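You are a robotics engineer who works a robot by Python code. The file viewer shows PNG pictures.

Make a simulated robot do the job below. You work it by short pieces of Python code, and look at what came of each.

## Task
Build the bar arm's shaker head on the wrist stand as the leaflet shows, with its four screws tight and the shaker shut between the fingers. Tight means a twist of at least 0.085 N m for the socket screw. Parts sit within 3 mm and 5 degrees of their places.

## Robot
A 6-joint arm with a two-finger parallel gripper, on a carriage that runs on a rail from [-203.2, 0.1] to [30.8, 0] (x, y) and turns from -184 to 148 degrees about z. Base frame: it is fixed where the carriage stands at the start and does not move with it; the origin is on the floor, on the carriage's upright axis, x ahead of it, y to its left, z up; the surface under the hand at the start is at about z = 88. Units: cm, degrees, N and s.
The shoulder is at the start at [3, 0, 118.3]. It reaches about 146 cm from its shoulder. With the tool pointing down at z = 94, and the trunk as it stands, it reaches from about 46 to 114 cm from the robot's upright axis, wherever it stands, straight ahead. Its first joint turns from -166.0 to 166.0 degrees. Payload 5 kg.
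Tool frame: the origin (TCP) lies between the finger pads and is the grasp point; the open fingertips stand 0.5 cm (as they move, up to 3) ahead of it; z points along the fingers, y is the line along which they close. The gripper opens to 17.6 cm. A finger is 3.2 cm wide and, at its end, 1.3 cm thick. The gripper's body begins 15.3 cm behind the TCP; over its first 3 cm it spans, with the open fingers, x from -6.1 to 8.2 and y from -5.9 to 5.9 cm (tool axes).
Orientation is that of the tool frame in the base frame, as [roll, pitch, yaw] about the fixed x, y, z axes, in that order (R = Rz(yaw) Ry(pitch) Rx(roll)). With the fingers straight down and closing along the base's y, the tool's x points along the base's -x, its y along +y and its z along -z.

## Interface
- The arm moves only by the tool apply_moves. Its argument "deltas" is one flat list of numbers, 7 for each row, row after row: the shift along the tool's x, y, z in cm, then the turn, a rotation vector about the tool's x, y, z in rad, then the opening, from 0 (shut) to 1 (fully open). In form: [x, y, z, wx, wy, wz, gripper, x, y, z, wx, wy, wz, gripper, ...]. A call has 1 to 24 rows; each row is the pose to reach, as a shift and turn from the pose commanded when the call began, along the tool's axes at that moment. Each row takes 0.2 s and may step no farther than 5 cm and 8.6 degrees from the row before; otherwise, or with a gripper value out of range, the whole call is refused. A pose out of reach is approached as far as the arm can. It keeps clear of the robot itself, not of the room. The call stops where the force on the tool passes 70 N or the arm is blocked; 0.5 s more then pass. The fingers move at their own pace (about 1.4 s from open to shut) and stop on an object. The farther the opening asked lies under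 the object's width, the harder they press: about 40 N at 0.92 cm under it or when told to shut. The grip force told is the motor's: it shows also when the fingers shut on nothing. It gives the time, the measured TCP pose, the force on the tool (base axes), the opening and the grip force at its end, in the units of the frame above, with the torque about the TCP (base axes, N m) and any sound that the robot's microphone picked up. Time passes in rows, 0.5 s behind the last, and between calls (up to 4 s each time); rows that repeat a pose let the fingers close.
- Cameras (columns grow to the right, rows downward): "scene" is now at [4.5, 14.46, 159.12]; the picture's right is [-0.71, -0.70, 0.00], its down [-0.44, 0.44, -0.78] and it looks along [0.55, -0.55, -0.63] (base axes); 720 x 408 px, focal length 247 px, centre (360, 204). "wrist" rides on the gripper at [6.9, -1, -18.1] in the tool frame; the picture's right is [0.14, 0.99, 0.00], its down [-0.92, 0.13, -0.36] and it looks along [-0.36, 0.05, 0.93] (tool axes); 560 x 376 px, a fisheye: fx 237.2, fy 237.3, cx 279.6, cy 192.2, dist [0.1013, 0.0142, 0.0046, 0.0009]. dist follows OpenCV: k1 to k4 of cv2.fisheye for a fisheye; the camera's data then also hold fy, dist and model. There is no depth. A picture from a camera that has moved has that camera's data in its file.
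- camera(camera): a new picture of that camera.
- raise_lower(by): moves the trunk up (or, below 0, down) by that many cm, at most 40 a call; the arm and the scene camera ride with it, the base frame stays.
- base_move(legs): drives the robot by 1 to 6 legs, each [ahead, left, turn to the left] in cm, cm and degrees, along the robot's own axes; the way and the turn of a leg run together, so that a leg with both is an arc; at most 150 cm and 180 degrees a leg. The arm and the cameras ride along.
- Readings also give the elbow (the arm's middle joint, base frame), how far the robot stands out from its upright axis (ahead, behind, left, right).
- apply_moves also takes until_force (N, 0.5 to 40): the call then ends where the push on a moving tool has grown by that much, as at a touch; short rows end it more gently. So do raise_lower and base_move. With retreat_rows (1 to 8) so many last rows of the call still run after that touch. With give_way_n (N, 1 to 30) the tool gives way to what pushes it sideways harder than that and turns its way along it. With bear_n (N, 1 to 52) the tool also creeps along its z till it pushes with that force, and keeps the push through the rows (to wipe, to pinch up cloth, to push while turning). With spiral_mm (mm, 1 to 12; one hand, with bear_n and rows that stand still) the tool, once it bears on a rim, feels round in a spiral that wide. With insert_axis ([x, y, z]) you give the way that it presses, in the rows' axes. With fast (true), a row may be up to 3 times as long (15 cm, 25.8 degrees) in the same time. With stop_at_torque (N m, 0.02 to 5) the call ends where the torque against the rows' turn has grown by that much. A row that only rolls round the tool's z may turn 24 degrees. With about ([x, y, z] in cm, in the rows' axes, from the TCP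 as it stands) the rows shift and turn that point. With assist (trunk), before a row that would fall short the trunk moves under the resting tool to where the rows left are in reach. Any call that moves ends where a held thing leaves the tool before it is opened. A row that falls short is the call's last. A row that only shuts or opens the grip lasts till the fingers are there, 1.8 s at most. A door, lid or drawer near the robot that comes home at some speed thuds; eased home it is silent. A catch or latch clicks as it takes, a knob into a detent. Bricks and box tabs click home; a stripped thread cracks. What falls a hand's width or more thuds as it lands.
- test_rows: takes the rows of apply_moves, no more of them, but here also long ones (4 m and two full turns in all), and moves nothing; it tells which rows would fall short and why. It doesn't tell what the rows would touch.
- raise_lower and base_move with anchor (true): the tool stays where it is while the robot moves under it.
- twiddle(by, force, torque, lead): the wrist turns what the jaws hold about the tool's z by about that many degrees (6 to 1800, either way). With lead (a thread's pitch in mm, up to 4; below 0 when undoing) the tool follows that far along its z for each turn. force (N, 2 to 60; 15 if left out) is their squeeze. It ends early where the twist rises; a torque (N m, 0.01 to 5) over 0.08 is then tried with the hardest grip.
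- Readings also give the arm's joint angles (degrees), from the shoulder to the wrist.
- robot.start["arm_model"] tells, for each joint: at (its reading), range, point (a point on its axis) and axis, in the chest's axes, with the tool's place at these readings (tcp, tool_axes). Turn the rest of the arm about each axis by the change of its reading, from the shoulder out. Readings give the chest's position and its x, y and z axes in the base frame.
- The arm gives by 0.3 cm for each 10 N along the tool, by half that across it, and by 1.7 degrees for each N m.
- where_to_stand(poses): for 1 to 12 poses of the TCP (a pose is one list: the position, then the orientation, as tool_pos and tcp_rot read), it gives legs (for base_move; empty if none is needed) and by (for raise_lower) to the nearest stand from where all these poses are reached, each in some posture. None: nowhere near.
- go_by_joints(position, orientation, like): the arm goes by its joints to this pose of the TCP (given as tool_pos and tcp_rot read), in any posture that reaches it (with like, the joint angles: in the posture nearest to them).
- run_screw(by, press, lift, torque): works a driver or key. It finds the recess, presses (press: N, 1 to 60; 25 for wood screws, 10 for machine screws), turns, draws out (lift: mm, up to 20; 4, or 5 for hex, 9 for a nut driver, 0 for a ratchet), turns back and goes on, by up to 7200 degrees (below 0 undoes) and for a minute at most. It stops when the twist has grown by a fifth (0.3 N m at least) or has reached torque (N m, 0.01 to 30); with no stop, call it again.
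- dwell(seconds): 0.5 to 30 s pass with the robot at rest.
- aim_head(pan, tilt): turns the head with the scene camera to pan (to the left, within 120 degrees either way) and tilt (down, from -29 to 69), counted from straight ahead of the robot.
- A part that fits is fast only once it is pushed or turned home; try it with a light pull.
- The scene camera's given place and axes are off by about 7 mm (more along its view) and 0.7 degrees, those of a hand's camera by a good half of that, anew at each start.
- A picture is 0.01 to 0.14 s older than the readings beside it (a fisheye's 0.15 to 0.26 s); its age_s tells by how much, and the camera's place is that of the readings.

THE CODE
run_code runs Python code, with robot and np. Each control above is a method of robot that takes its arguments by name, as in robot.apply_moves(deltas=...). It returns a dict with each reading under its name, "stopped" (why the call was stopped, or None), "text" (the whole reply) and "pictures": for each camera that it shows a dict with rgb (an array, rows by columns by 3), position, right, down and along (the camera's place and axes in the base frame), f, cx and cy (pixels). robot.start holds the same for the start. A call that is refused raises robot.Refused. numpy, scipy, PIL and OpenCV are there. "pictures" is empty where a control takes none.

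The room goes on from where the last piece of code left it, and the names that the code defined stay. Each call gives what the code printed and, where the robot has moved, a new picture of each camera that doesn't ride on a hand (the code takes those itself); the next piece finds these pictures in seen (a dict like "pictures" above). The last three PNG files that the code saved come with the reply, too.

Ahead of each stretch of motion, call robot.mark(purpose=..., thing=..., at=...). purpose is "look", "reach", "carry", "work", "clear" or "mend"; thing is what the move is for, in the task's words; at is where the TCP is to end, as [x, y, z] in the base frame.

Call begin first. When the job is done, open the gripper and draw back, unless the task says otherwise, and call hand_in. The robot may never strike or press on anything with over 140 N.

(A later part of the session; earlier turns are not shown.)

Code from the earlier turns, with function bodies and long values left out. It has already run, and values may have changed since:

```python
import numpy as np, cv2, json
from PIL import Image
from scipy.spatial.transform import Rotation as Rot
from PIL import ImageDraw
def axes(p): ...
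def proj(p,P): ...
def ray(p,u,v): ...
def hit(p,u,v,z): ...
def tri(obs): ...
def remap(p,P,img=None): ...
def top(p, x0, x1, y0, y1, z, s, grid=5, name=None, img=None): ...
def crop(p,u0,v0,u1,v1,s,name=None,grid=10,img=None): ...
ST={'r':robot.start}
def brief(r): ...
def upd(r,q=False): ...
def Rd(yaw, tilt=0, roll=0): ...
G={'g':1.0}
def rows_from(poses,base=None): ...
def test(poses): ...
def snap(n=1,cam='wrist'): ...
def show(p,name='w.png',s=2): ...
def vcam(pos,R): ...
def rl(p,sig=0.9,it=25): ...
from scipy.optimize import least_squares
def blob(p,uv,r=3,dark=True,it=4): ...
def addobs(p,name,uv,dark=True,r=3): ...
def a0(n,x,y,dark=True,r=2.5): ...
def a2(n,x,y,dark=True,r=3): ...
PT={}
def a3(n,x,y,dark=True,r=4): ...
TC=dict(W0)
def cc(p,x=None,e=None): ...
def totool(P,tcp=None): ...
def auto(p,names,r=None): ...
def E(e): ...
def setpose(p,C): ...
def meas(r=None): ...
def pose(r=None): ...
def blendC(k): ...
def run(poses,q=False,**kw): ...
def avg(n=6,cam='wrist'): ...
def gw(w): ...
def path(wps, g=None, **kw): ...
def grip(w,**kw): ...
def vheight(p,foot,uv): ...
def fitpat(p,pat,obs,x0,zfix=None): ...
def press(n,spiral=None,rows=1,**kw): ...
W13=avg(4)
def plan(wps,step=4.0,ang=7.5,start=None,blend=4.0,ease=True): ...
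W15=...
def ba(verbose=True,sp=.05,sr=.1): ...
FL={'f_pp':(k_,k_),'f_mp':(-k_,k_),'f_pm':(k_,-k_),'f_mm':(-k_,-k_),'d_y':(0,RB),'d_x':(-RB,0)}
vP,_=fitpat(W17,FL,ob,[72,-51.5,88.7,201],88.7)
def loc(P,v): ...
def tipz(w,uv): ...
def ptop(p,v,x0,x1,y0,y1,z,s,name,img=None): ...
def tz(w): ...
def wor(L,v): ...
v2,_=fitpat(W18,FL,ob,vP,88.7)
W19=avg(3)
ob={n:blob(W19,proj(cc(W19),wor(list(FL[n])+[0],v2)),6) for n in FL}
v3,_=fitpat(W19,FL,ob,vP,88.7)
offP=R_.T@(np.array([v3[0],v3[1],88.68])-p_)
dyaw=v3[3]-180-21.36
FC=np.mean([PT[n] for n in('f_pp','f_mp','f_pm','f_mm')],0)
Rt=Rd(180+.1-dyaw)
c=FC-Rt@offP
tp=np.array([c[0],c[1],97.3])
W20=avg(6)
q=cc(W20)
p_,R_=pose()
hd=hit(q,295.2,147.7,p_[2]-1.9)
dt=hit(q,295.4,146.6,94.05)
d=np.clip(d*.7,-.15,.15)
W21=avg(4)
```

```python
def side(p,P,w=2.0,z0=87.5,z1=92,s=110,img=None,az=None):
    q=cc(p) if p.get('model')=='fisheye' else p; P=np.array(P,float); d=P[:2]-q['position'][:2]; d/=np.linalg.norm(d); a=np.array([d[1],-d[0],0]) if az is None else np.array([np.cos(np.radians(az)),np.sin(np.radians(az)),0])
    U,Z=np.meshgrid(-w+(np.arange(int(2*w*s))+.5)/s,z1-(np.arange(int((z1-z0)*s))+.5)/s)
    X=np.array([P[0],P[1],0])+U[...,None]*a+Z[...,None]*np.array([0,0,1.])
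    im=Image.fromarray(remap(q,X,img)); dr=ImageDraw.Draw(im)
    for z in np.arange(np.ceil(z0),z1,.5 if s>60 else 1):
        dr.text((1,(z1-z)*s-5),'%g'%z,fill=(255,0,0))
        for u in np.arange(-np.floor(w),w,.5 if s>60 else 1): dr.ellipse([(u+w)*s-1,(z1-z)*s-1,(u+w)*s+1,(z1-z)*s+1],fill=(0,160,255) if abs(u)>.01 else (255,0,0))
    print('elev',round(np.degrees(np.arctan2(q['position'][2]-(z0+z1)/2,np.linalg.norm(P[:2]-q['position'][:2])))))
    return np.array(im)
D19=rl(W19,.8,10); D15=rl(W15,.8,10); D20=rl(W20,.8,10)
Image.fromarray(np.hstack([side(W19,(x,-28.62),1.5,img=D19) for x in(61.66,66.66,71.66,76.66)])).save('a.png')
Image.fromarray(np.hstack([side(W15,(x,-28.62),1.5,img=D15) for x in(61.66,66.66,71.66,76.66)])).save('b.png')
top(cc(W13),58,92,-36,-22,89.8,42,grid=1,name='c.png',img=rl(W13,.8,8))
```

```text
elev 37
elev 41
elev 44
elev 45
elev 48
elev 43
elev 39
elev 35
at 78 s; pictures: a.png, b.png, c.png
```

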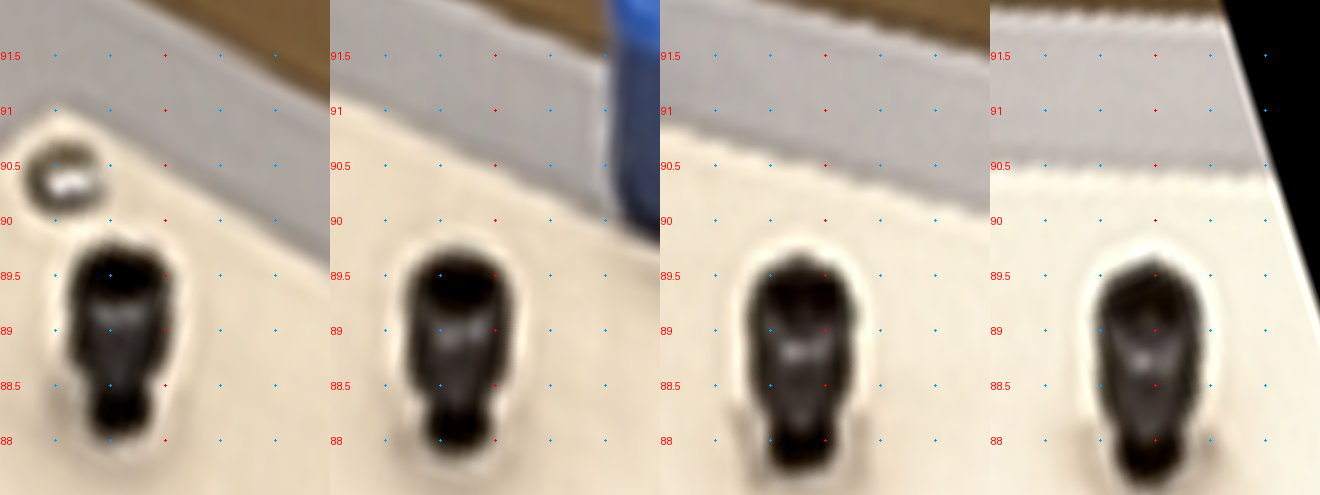

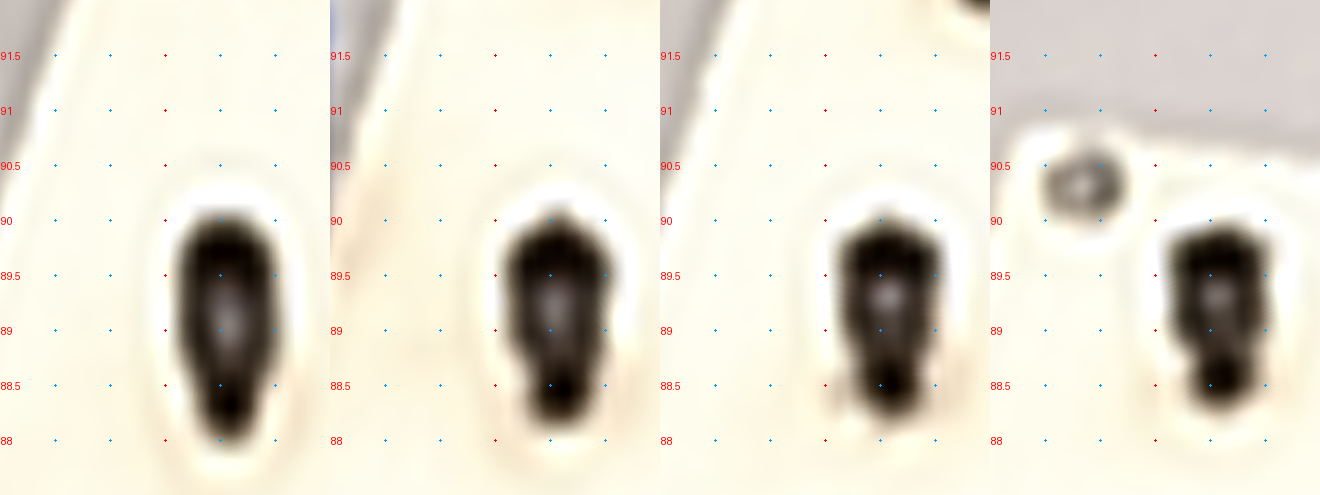

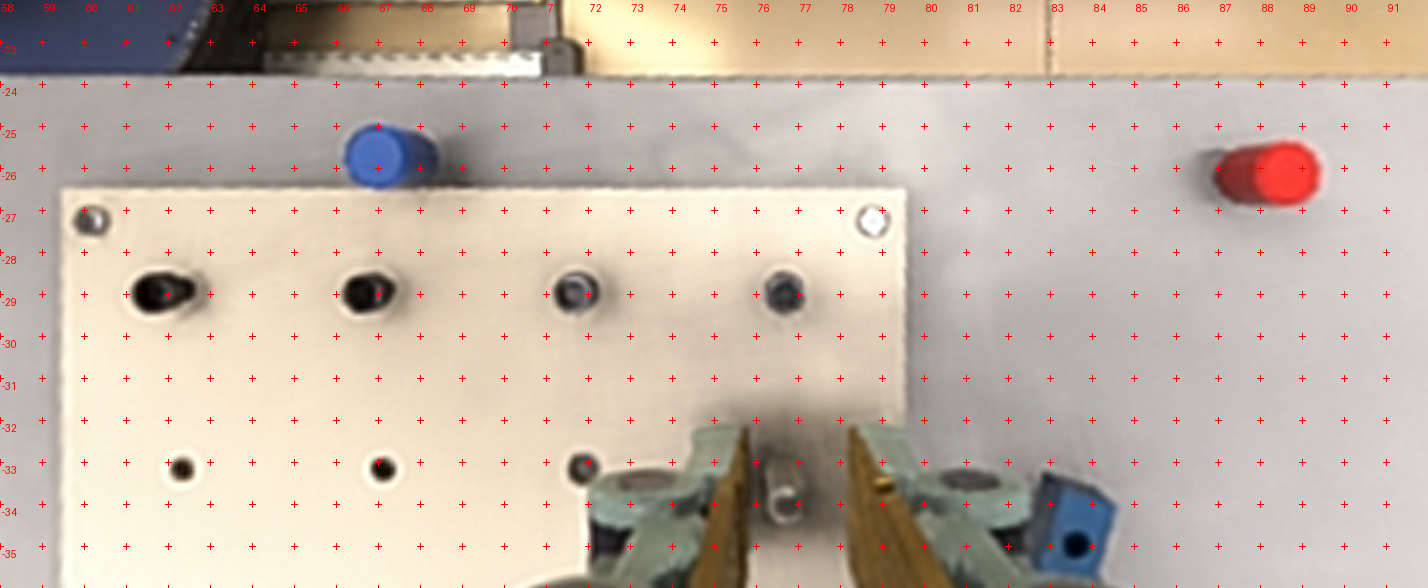

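```python
p_,R_=pose()
robot.mark(purpose='clear',thing='yellow plate',at=list(p_+[0,0,5]))
grip(12.2,q=True)
robot.mark(purpose='reach',thing='first screw',at=[61.66,-29.1,92.2])
def gsteps(a,sched):
    out=[]
    for i,(x,R,g) in enumerate(a):
        gg=G['g']
        for k,w in sched:
            if i>=k: gg=gw(w)
        out.append((x,R,gg))
    return out
Ry=Rd(125)
a=path([(p_+[0,0,6],Rd(180)),((58,-32,101),Ry),((62.0,-29.6,95),Ry)],step=3.2)
run(gsteps(a,[(2,2.0)])); blendC(.5)
W22=avg(6); show(W22); crop(W22,225,120,335,230,9,'a.png',img=rl(W22,.8,8))
```

```text
t 82.3 pos [62.36, -29.43, 94.84] rot [179.7, 0.0, 125.1] F [-0.3, 0.0, -0.5] M [-0.02, -0.01, 0.0] w 2.03 gf 0.0 J [26.5, 35.6, 0.0, 118.5, 0.4, 25.7, 28.0] stop: None
  > joints allow a turn about the tool's z of: [140.0, -200.0]
   M-C [ 0.36  0.17 -0.16] [ 0.17 -0.25  0.1 ]
at 82 s; pictures: scene, w.png, a.png
```

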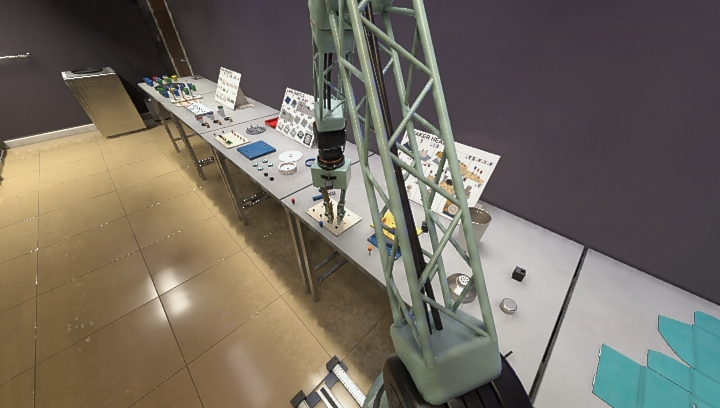

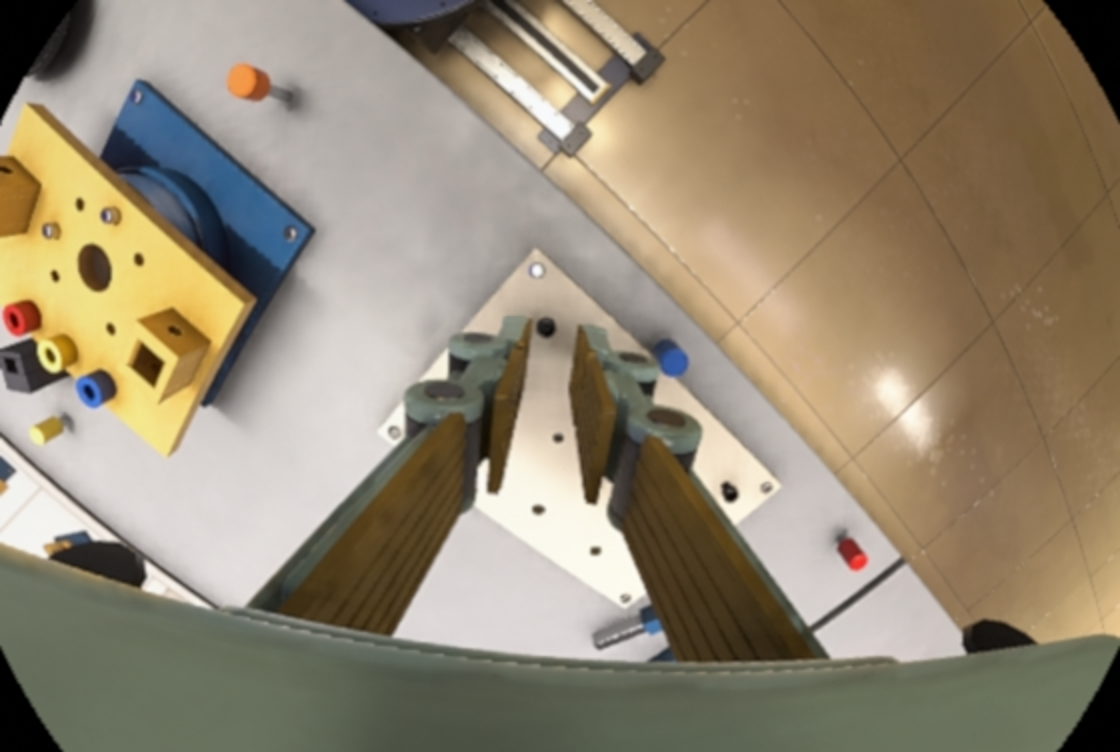

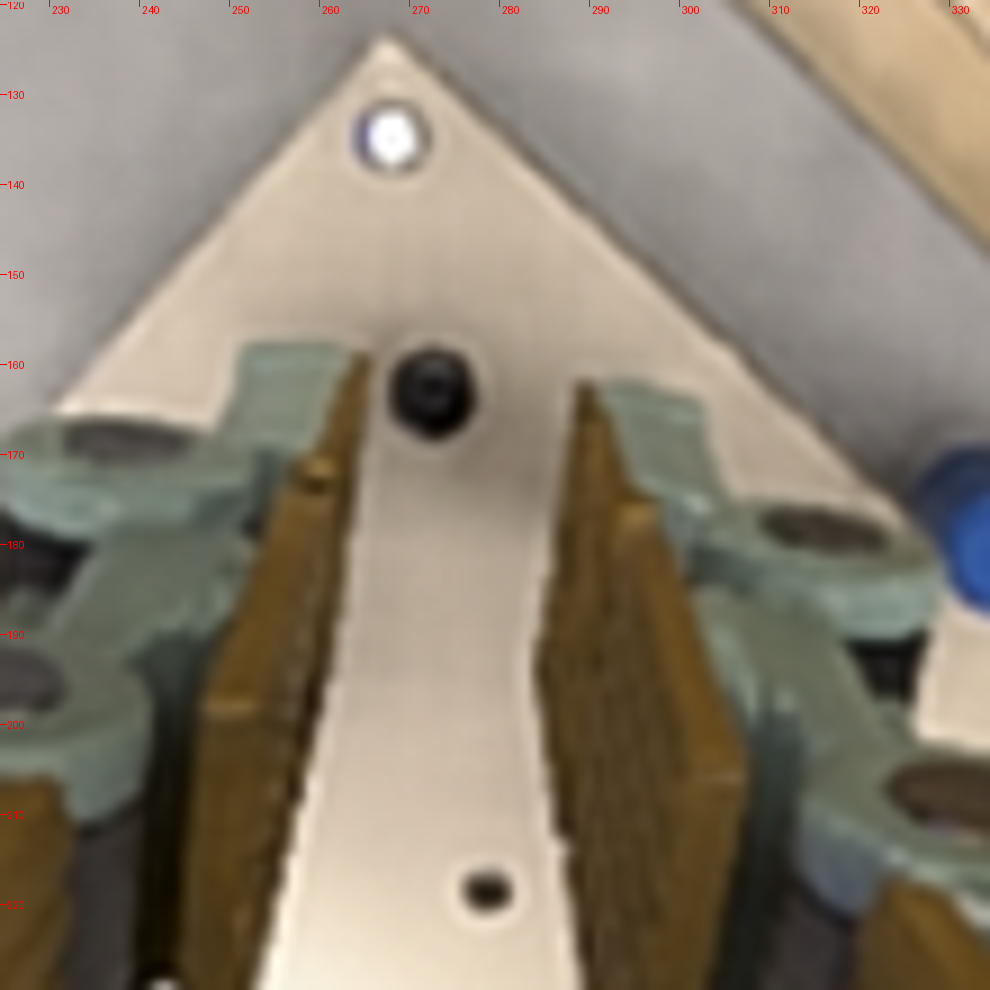

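```python
def locate(p,names,apply=True,tol=6,yaw=False):
    q=cc(p); ns=[]; uvs=[]
    for n in names:
        uv=proj(q,PT[n]); d=np.linalg.norm(PT[n]-q['position']); rr=(0.42 if n not in('h3','h4','h5','hd1','hd2') else .5)*237/d+.6
        b=blob(p,uv,rr,not n.startswith('c_'),10)
        if b is not None and np.linalg.norm(b-uv)<tol: ns.append(n); uvs.append(b)
        else: print('miss',n)
    X=np.array([PT[n] for n in ns]); uvs=np.array(uvs)
    s=least_squares(lambda e:np.r_[((proj(cc(p,None,e),X)-uvs)/.2).ravel(),e[:3]/.3,e[3:]/.2],np.zeros(6),loss='soft_l1')
    print('locate',np.round(s.x,2),'res',np.round(s.fun[:2*len(ns)]*.2,1))
    if apply:
        cp,cR=ST['C']; ST['C']=(cp+s.x[:3],Rot.from_rotvec(np.radians(s.x[3:])).as_matrix()@cR); setpose(p,pose())
    return s.x
locate(W22,['h1','h3','h4','c_pp','c_mp'])
print(pose()[0],meas()[0])
b=blob(W22,(272.7,163),6.5); s1=hit(cc(W22),*b,89.5); print(b,s1)
tp=np.array([s1[0],s1[1],92.22])
run(path([(tp+[0,0,1.2],Ry),(tp,Ry)],step=2,blend=1),q=True)
W23=avg(3); b=blob(W23,(275,177),7); print(b,hit(cc(TC),*b,2.72)); crop(W23,225,120,335,230,9,'a.png',img=rl(W23,.8,8))
```

```text
miss h1
miss h3
locate [-0.01  0.12  0.05  0.03  0.04  0.23] res [ 0.1 -0.1 -0.4  0.2  0.1 -0.1]
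[ 62.16747206 -29.39320966  94.967884  ] [ 62.36 -29.43  94.84]
[272.71560511 163.68948432] [ 61.60421422 -29.14713121  89.5       ]
[274.98681787 176.19817369] [ 0.11110849 -0.01946354  2.72      ]
at 83 s; pictures: scene, a.png
```

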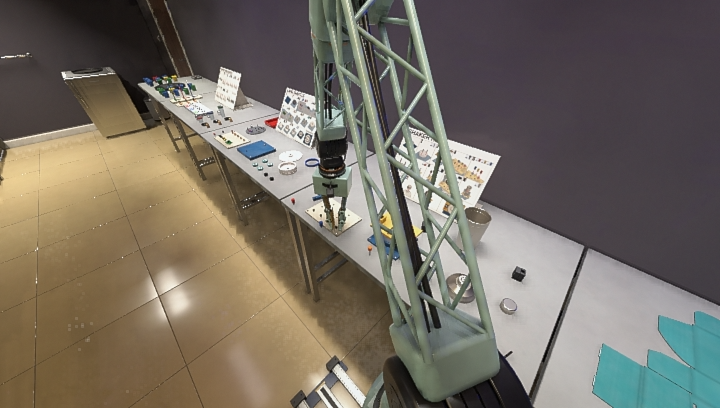

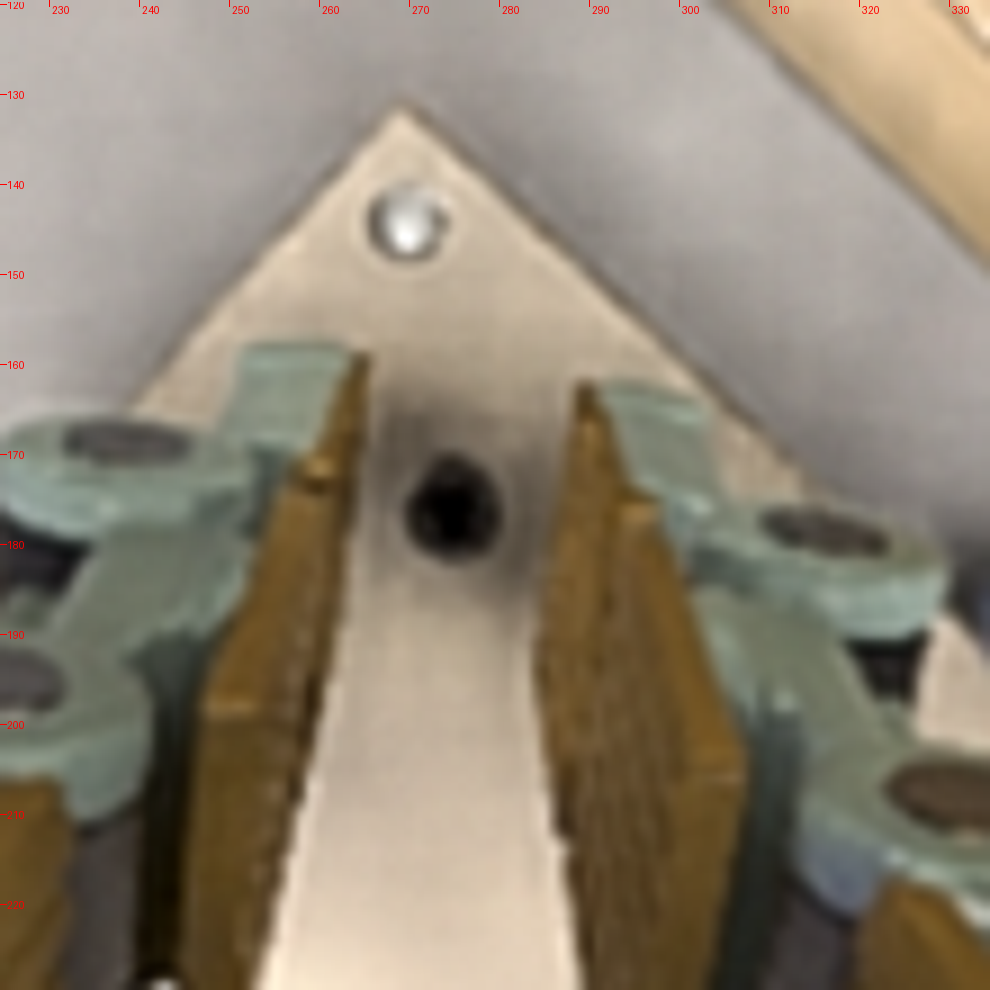

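```python
p_,R_=pose(); tp=p_+R_@[.09,0,0]
run([(tp,R_,gw(1.3))],q=True)
grip(0)
if .6<ST['r']['width']<1.1:
    h=PT['f_pm']; robot.mark(purpose='carry',thing='first screw',at=[h[0],h[1],96.8])
    t2=np.array([h[0],h[1],98.6])+R_@[-1.9,0,0]
    run(path([(tp+[0,0,10],R_),(t2+[2,1.5,3.2],R_),(t2,R_)],step=3.5))
    W24=avg(6); show(W24); crop(W24,205,90,355,230,7,'a.png',img=rl(W24,.8,8))
```

```text
t 84.8 pos [61.71, -29.06, 92.09] rot [179.8, 0.2, 124.6] F [0.5, -0.2, 0.3] M [0.05, 0.02, 0.0] w 0.95 gf 39.5 J [26.6, 37.5, 0.0, 119.9, 0.6, 22.3, 28.4] stop: None
  > mean force: [0.04, -0.23, -0.05]
  > joints allow a turn about the tool's z of: [140.0, -200.0]
   M-C [ 0.16  0.01 -0.13] [-0.05 -0.28 -0.4 ]
t 87.8 pos [45.33, -44.45, 98.38] rot [-180.0, 0.2, 124.6] F [-0.3, -0.2, -0.1] M [0.04, -0.02, -0.03] w 0.95 gf 39.6 J [46.4, 30.4, 0.0, 123.6, 0.0, 25.9, 9.0] stop: None
  > joints allow a turn about the tool's z of: [160.0, -180.0]
   M-C [-0.11 -0.04 -0.22] [-0.16 -0.11 -0.4 ]
at 88 s; pictures: scene, w.png, a.png
```

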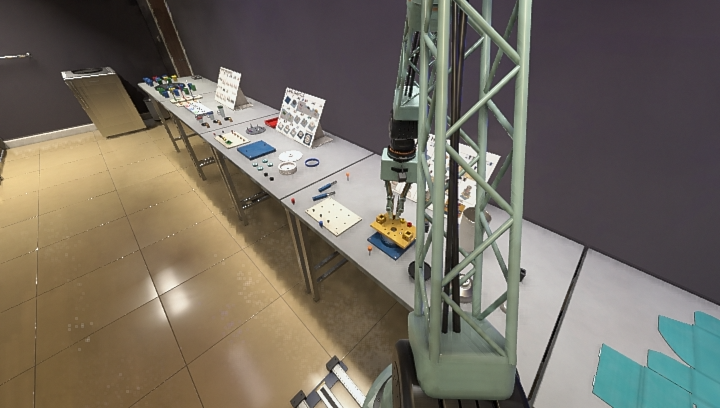

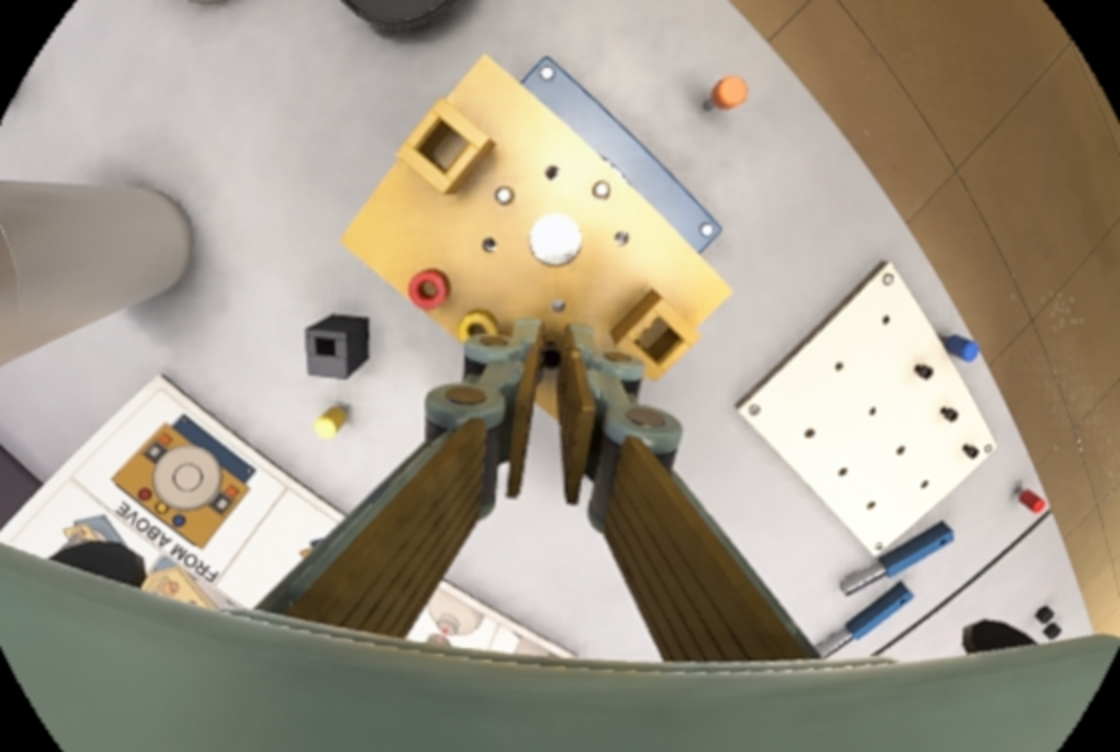

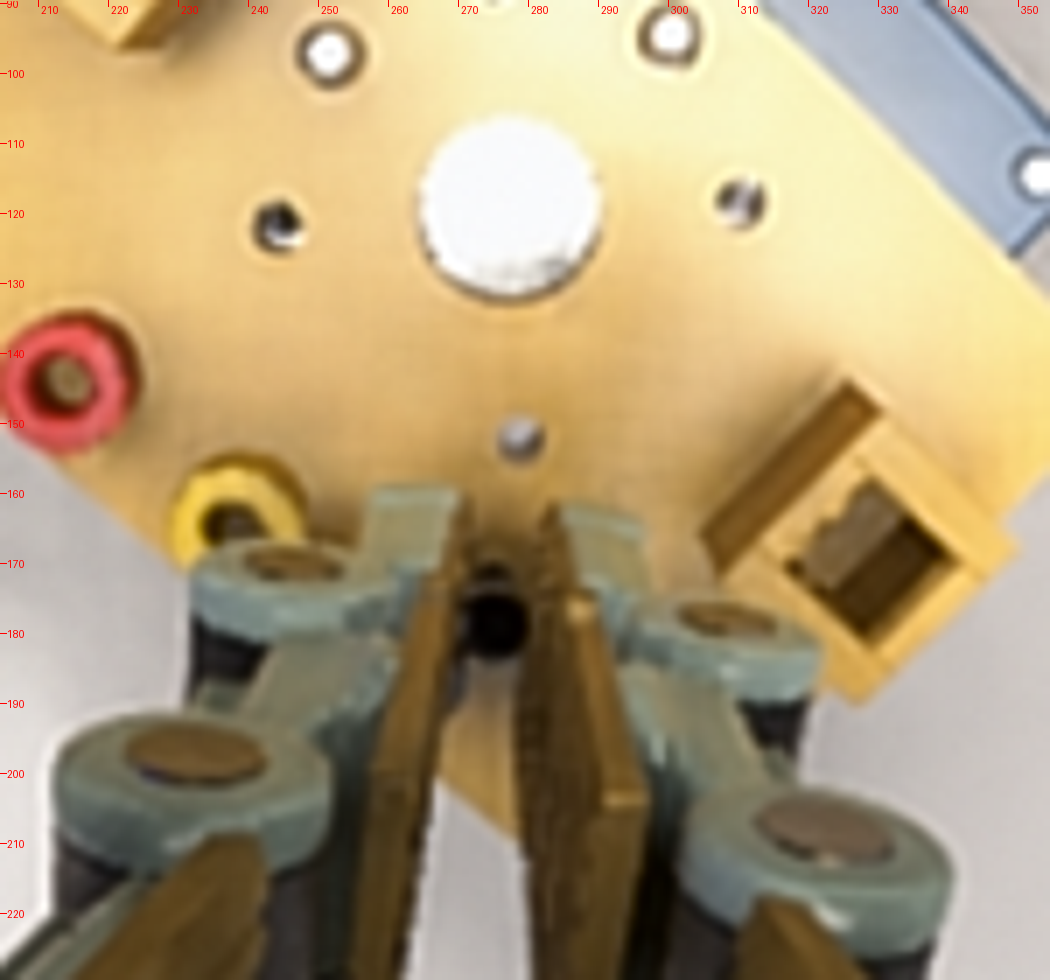

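```python
ob={'f_pm':(279,152.2),'f_mm':(244.3,121.8),'f_pp':(310.3,118.5),'f_mp':blob(W24,(275.5,86),5)}
vF,H=fitpat(W24,FL,ob,[42.1,-40.7,93.5,0]); vF,H=fitpat(W24,FL,ob,[42.1,-40.7,93.5,0],93.5)
print(hit(cc(TC),275,172.6,4.15),hit(cc(TC),275,178.7,2.5))
h=H['f_pm']; print(h)
p_,R_=pose()
run(path([((h[0],h[1],97.95),R_)],step=1.5),q=True)
W25=avg(3); crop(W25,225,120,335,230,9,'a.png',img=rl(W25,.8,8))
def down(d,F=4,st=.25,axis=None,**kw):
    p_,R_=pose(); n=int(np.ceil(d/st)); ax=np.array([0,0,-1.]) if axis is None else np.asarray(axis,float)
    return run([(p_+ax*d*(i+1)/n,R_,G['g']) for i in range(n)],until_force=F,**kw)
r=down(1.6,4,.15)
```

```text
fit [ 42.22 -40.62  93.64   0.74] res [-0.1 -0.  -0.1  0.1  0.1 -0.1  0.1  0.1]
fit [ 42.23 -40.63  93.5    0.74] res [-0.1 -0.2  0.1  0.  -0.1 -0.1  0.1  0.3]
[ 0.01748452 -0.01946982  4.15      ] [-0.05293849  0.00531844  2.5       ]
[ 44.46065758 -42.80347976  93.50011283]
t 90.8 pos [44.35, -42.85, 97.13] rot [-180.0, -0.1, 124.7] F [-3.1, -0.6, 1.2] M [-0.02, 0.1, -0.01] w 0.95 gf 40.1 J [45.9, 30.7, 0.0, 126.2, -0.3, 23.1, 9.7] stop: stopped in row 7: the force on the tool changed by as much as was asked; the commanded pose now lies on the row's line, as far along as the tool got
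  > joints allow a turn about the tool's z of: [160.0, -180.0]
  > stopped in row 7: the force on the tool changed by as much as was asked; the commanded pose now lies on the row's line, as far along as the tool got
   M-C [0. 0. 0.] [0. 0. 0.]
at 91 s; pictures: scene, a.png
```

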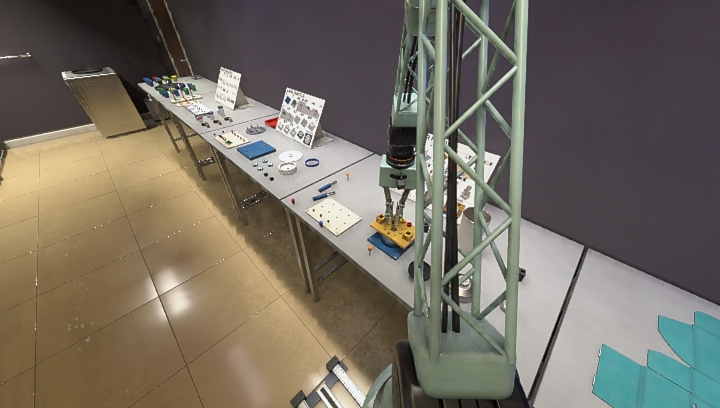

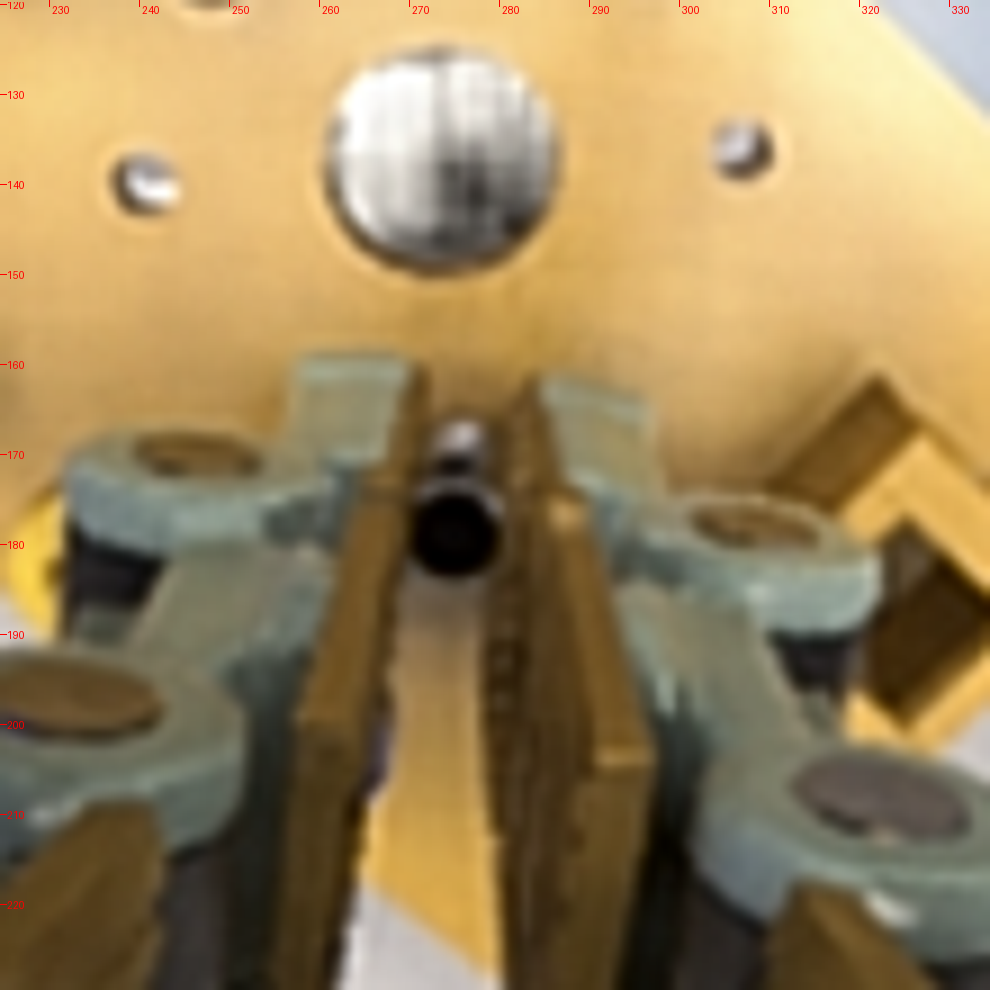

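```python
p_,R_=pose()
robot.mark(purpose='work',thing='first screw',at=[44.35,-42.85,96.5])
r=run([(p_+[-.06,-.01,0],R_,0)]*4,bear_n=5)
W26=avg(4); crop(W26,225,120,335,230,9,'a.png',img=rl(W26,.8,8))
```

```text
t 91.8 pos [44.34, -42.86, 97.13] rot [-180.0, -0.1, 124.7] F [-1.9, 0.7, 6.7] M [-0.06, 0.06, 0.0] w 0.95 gf 39.6 J [46.0, 30.7, 0.0, 126.2, -0.2, 23.1, 9.5] stop: None
  > mean force: [-1.55, -0.19, 5.59]
  > joints allow a turn about the tool's z of: [160.0, -180.0]
   M-C [0. 0. 0.] [0. 0. 0.]
at 92 s; pictures: scene, a.png
```

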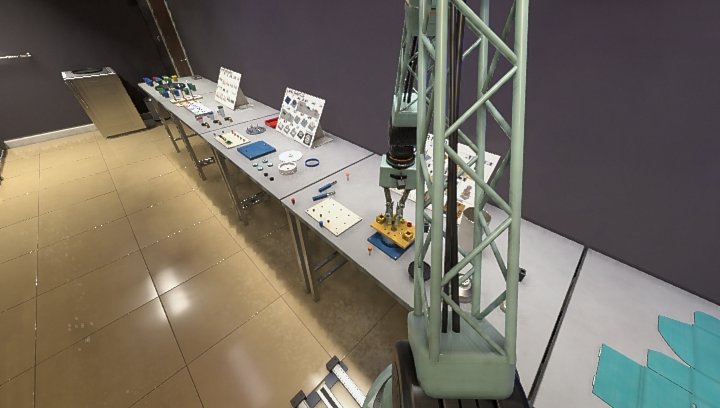

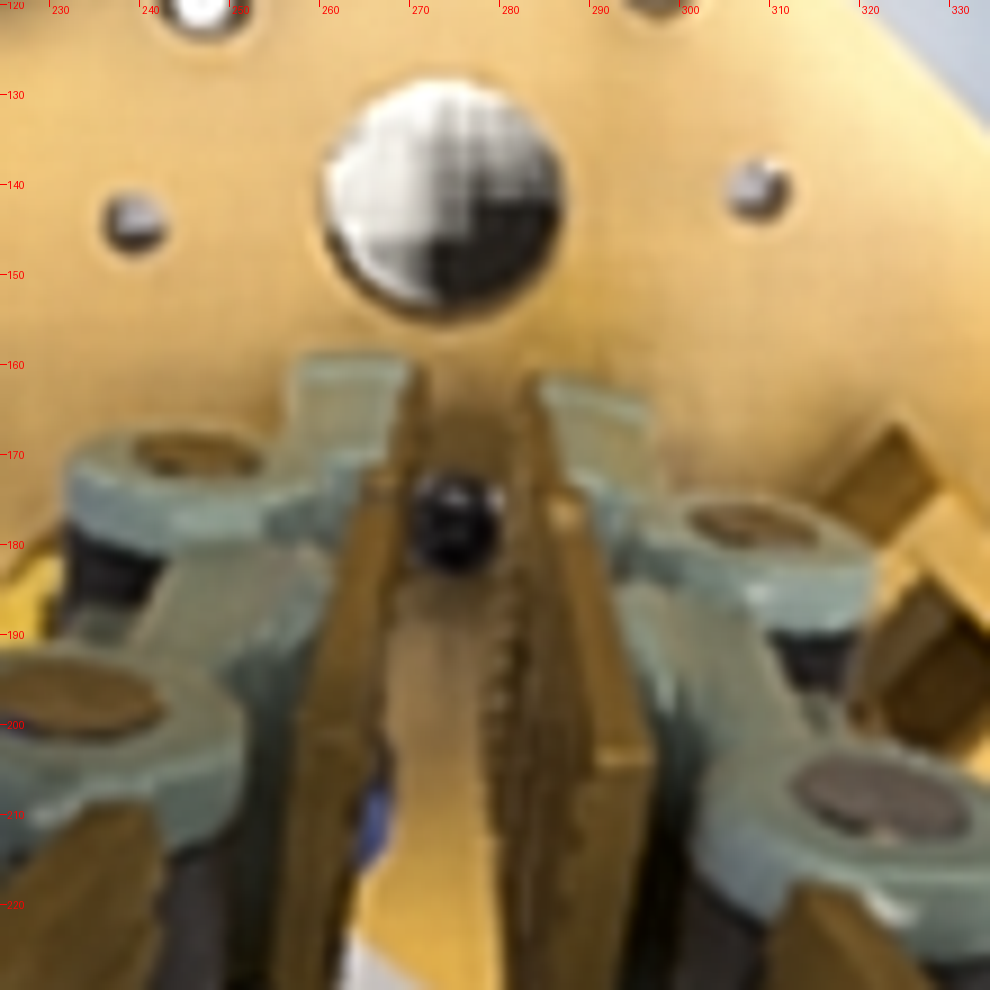

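```python
t0=ST['r']['time']
r=upd(robot.twiddle(by=60,force=15,lead=0.8)); print(r['text'])
W27=avg(4); crop(W27,205,110,345,230,8,'a.png',img=rl(W27,.8,8))
```

```text
t 97.0 pos [44.38, -42.93, 96.9] rot [-179.9, 0.0, 64.5] F [-0.5, -0.5, -0.1] M [-0.01, -0.02, 0.0] w 1.56 gf 0.0 J [46.1, 30.8, 0.0, 126.2, -0.3, 23.0, 69.6] stop: None
  > mean force: [0.03, 0.54, 1.04]
  > fingers rolled: 60.0
  > strokes: 1
time: 97.0
tool_pos: [44.38, -42.93, 96.9]
tcp_rot: [-179.9, 0.0, 64.5]
ft_force: [-0.5, -0.5, -0.1]
mean force: [0.03, 0.54, 1.04]
moment: [-0.01, -0.02, 0.0]
width: 1.56
gripper_force: 0.0
joint angles: [46.1, 30.8, 0.0, 126.2, -0.3, 23.0, 69.6]
elbow: [28.88, -26.93, 171.96]
trunk travel left (down, up): [-15.0, 20.0]
robot x, y, heading: [-0.06, -0.11, -0.1]
stands out: [53.8, 226.2, 35.3, 50.0]
chest position: [-0.02, -0.07, 118.34]
chest axes: [[1.0, 0.0, 0.0], [0.0, 1.0, 0.0], [0.0, 0.0, 1.0]]
head pan, tilt: [-45.2, 38.7]
fingers rolled: 60.0
strokes: 1
at 97 s; pictures: scene, a.png
```

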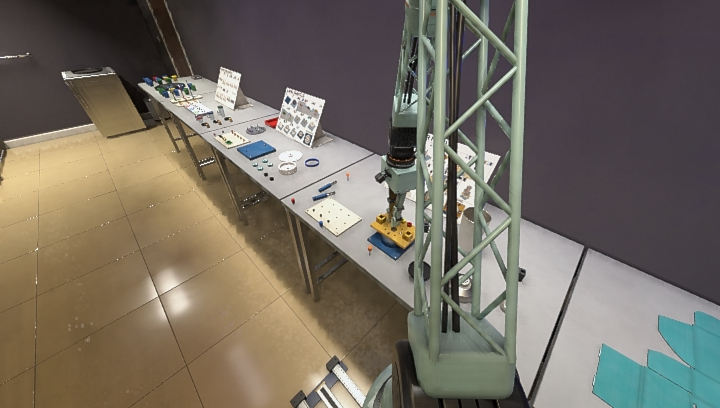

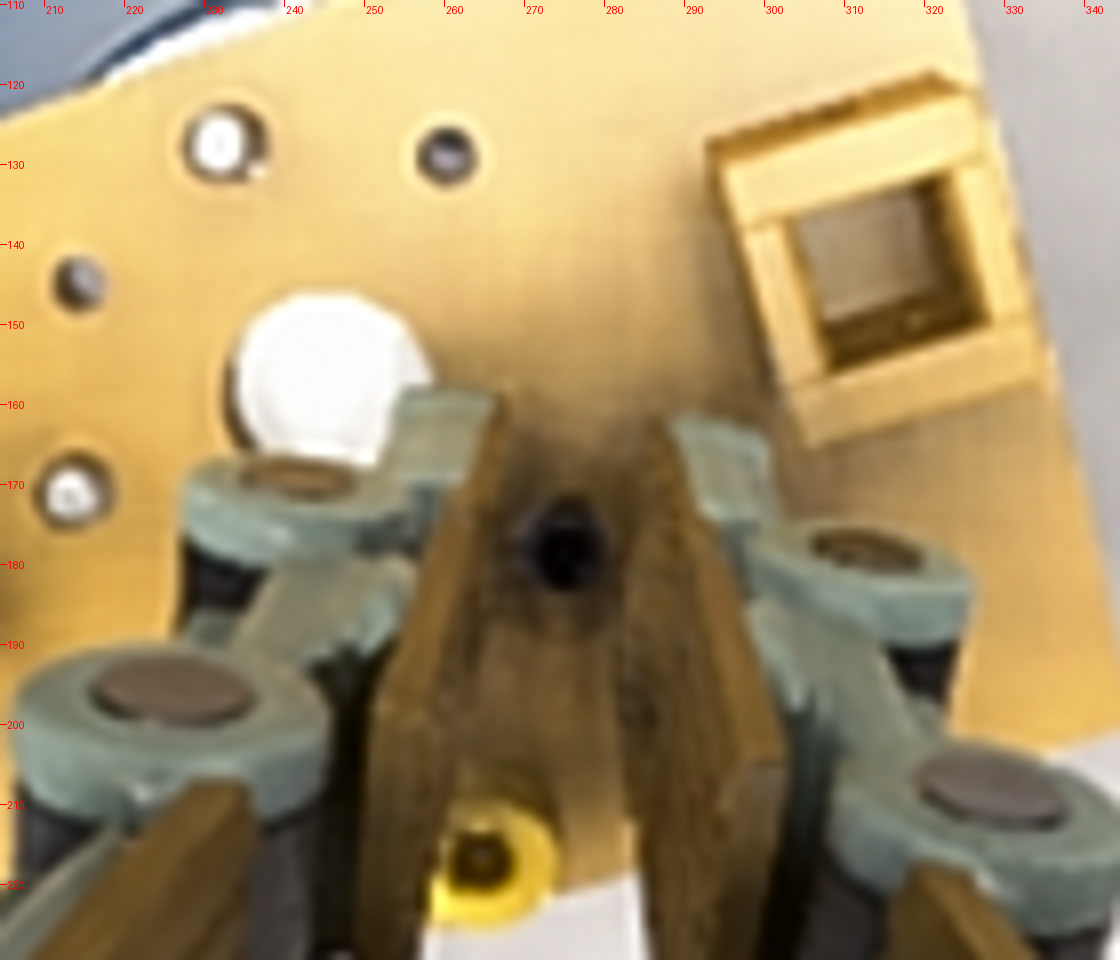

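```python
ST['C']=meas()
ob={'f_pp':blob(W27,(260.3,129),5),'f_mp':blob(W27,(214.3,144.8),5)}
b=blob(W27,(275,178),7); print('head in tool',hit(cc(TC),*b,2.45))
def yaw_of(R): return np.degrees(np.arctan2(R[1,0],R[0,0]))
SC={'xy':pose()[0][:2].copy(),'yaw':64.5}
def rollrows(y0,y1,z0,z1,g,lift=0,xy=None,st=23.5):
    n=int(np.ceil(abs(y1-y0)/st)); xy=SC['xy'] if xy is None else xy; out=[]
    for i in range(1,n+1):
        u=i/n; dz=lift*min(1,i/1.5,(n-i)/1.5)
        out.append((np.array([xy[0],xy[1],z0+(z1-z0)*u+dz]),Rd(y0+(y1-y0)*u),g))
    return out
def rows_from(poses,base=None):
    p0,R0=base or pose(); out=[]; prev=np.zeros(3)
    for p_,R_,g in poses:
        w=Rot.from_matrix(R0.T@R_).as_rotvec(); a=np.linalg.norm(w)
        if a>1e-6:
            alt=w*(a-2*np.pi)/a
            if np.linalg.norm(alt-prev)<np.linalg.norm(w-prev): w=alt
        prev=w
        out+=list(R0.T@(np.asarray(p_)-p0))+list(w)+[float(np.clip(g,0,1))]
    return [float(v) for v in out]
run([(np.r_[SC['xy'],96.9],Rd(64.5),gw(1.56))],q=True) if False else None
a=rollrows(64.5,295,96.9,96.9,gw(1.56),lift=1.0)
print(len(a)); t=robot.test_rows(deltas=rows_from(a)); print(t['text'])
```

```text
head in tool [-0.04254767  0.03692142  2.45      ]
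10
every row is in reach
at 97 s; pictures: scene
```

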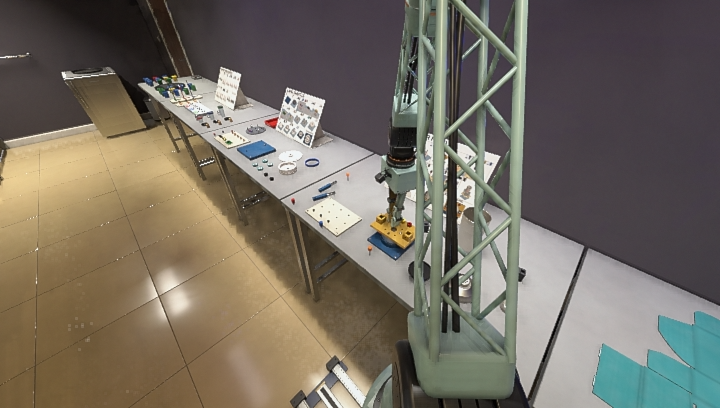

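```python
ST['C']=(pose()[0],Rd(64.5))
def rawrun(poses,**kw):
    r=upd(robot.apply_moves(deltas=rows_from(poses),**kw),q=True); G['g']=float(poses[-1][2]); ST['C']=(np.array(poses[-1][0],float),poses[-1][1]); return r
def line(r): print('t',r['time'],'pos',r['tool_pos'],'yaw',r['tcp_rot'][2],'F',r['ft_force'],'M',r['moment'],'w',r['width'],'gf',r['gripper_force'],r['stopped'] or '',[l for l in r['text'].split('\n') if l.startswith(('sound','mean','heard'))])
P3=lambda z:np.r_[SC['xy'],z]
line(rawrun(a))
line(rawrun([(P3(96.9),Rd(295),gw(.62))]))
line(rawrun([(P3(96.8),Rd(295),gw(.62))]+rollrows(295,-5,96.8,96.73,gw(.62)),stop_at_torque=.07))
W28=avg(4); crop(W28,205,110,345,230,8,'a.png',img=rl(W28,.8,8))
```

```text
Traceback (most recent call last):
  File "code45", line 7, in <module>
    line(rawrun(a))
         ~~~~~~^^^
  File "code45", line 4, in rawrun
    r=upd(robot.apply_moves(deltas=rows_from(poses),**kw),q=True); G['g']=float(poses[-1][2]); ST['C']=(np.array(poses[-1][0],float),poses[-1][1]); return r
          ~~~~~~~~~~~~~~~~~^^^^^^^^^^^^^^^^^^^^^^^^^^^^^^
Refused: row 1 steps farther than a row can; nothing moved
at 97 s; pictures: scene
```

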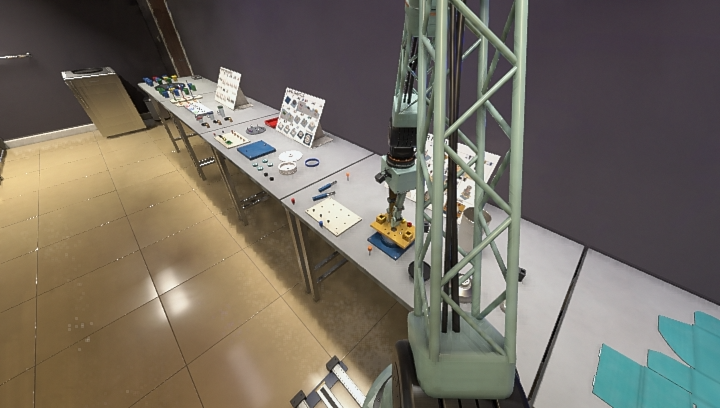

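```python
def rolls(y0,y1,z,g,st=23.5):
    n=int(np.ceil(abs(y1-y0)/st)); return [(P3(z),Rd(y0+(y1-y0)*i/n),g) for i in range(1,n+1)]
def back(y0,y1,z0,z1,g,lift):
    s=np.sign(y1-y0)*8
    return [(P3(z0+lift),Rd(y0+s),g)]+rolls(y0+s,y1-s,z0+lift,g)+[(P3(z1),Rd(y1),g)]
line(rawrun(back(64.5,295,96.9,96.9,gw(1.56),1.0)))
line(rawrun([(P3(96.9),Rd(295),gw(.62))]))
line(rawrun([(P3(96.77),Rd(290),gw(.62))]+rolls(290,-5,96.77,gw(.62)),stop_at_torque=.07))
W28=avg(4); crop(W28,205,110,345,230,8,'a.png',img=rl(W28,.8,8))
```

```text
t 100.4 pos [44.2, -42.82, 96.91] yaw -64.7 F [1.2, 0.5, -0.7] M [0.02, 0.0, -0.02] w 1.56 gf 0.1  []
t 101.2 pos [44.37, -43.0, 96.89] yaw -64.6 F [5.4, 1.6, 0.1] M [0.01, -0.09, -0.02] w 0.93 gf 24.5  ['mean force: [2.03, 1.01, -0.35]']
t 105.2 pos [44.25, -42.72, 96.76] yaw -5.1 F [3.2, 3.0, -0.9] M [0.05, -0.11, 0.02] w 0.93 gf 24.7  []
at 105 s; pictures: scene, a.png
```

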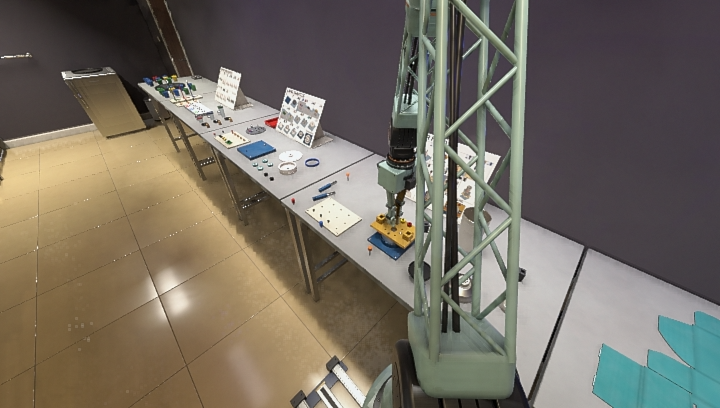

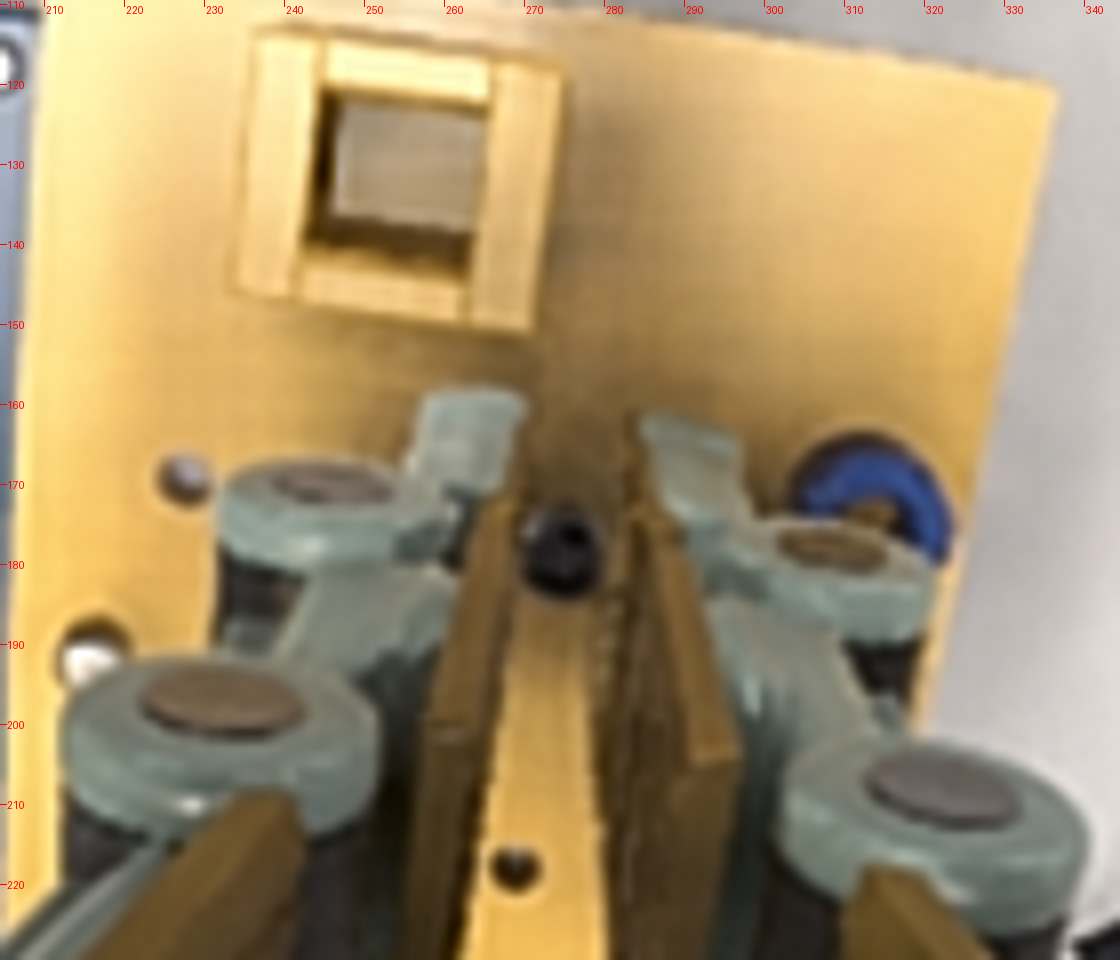

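```python
SC['xy']=SC['xy']+[.06,.04]; SC['yaw']=-5; SC['z']=96.77; SC['tot']=360
def stroke(y0,y1,z,dz,lift,wo=1.5,wc=.72,tq=.07,show_=True):
    g=gw(wo)
    a=[(P3(SC['z']),Rd(SC['yaw']),g)]
    a+=back(SC['yaw'],y0,SC['z'],z,g,lift) if lift else ([(P3(z),Rd(SC['yaw']+2),g)]+rolls(SC['yaw']+2,y0,z,g) if abs(z-SC['z'])>1e-3 else rolls(SC['yaw'],y0,z,g))
    a+=[(P3(z),Rd(y0),gw(wc))]
    r1=rawrun(a)
    if r1['stopped']: line(r1); return r1
    f=([(P3(z-dz),Rd(y0-6),gw(wc))]+rolls(y0-6,y1,z-dz,gw(wc))) if dz else rolls(y0,y1,z,gw(wc))
    r=rawrun(f,stop_at_torque=tq); SC['z']=z-dz; ye=y1
    if r['stopped']:
        ym=r['tcp_rot'][2]; r7=r['joint angles'][6]-r1['joint angles'][6]; ye=y0-r7; ST['C']=(P3(z-dz),Rd(ye))
    SC['yaw']=ye; SC['tot']+=y0-ye
    print('tot',round(SC['tot']),'regrip F',r1['ft_force'],end=' | '); line(r)
    return r
for i in range(3):
    r=stroke(295,-5,96.76,.1,1.1)
    if r['stopped'] or np.linalg.norm(r['ft_force'])>10: break
W29=avg(4); crop(W29,205,110,345,230,8,'a.png',img=rl(W29,.8,8))
```

```text
tot 660 regrip F [1.7, 2.5, 0.9] | t 114.8 pos [44.37, -42.86, 96.62] yaw -5.2 F [-2.6, 3.6, 4.3] M [0.11, 0.07, 0.04] w 0.93 gf 6.7  []
tot 735 regrip F [2.0, 0.6, 2.0] | t 122.0 pos [44.29, -42.98, 96.71] yaw -140.2 F [-0.4, -0.7, 0.0] M [-0.01, 0.01, -0.01] w 0.93 gf 10.6 stopped in row 6: the torque grew by the amount asked; the commanded pose is now the measured one []
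at 122 s; pictures: scene, a.png
```

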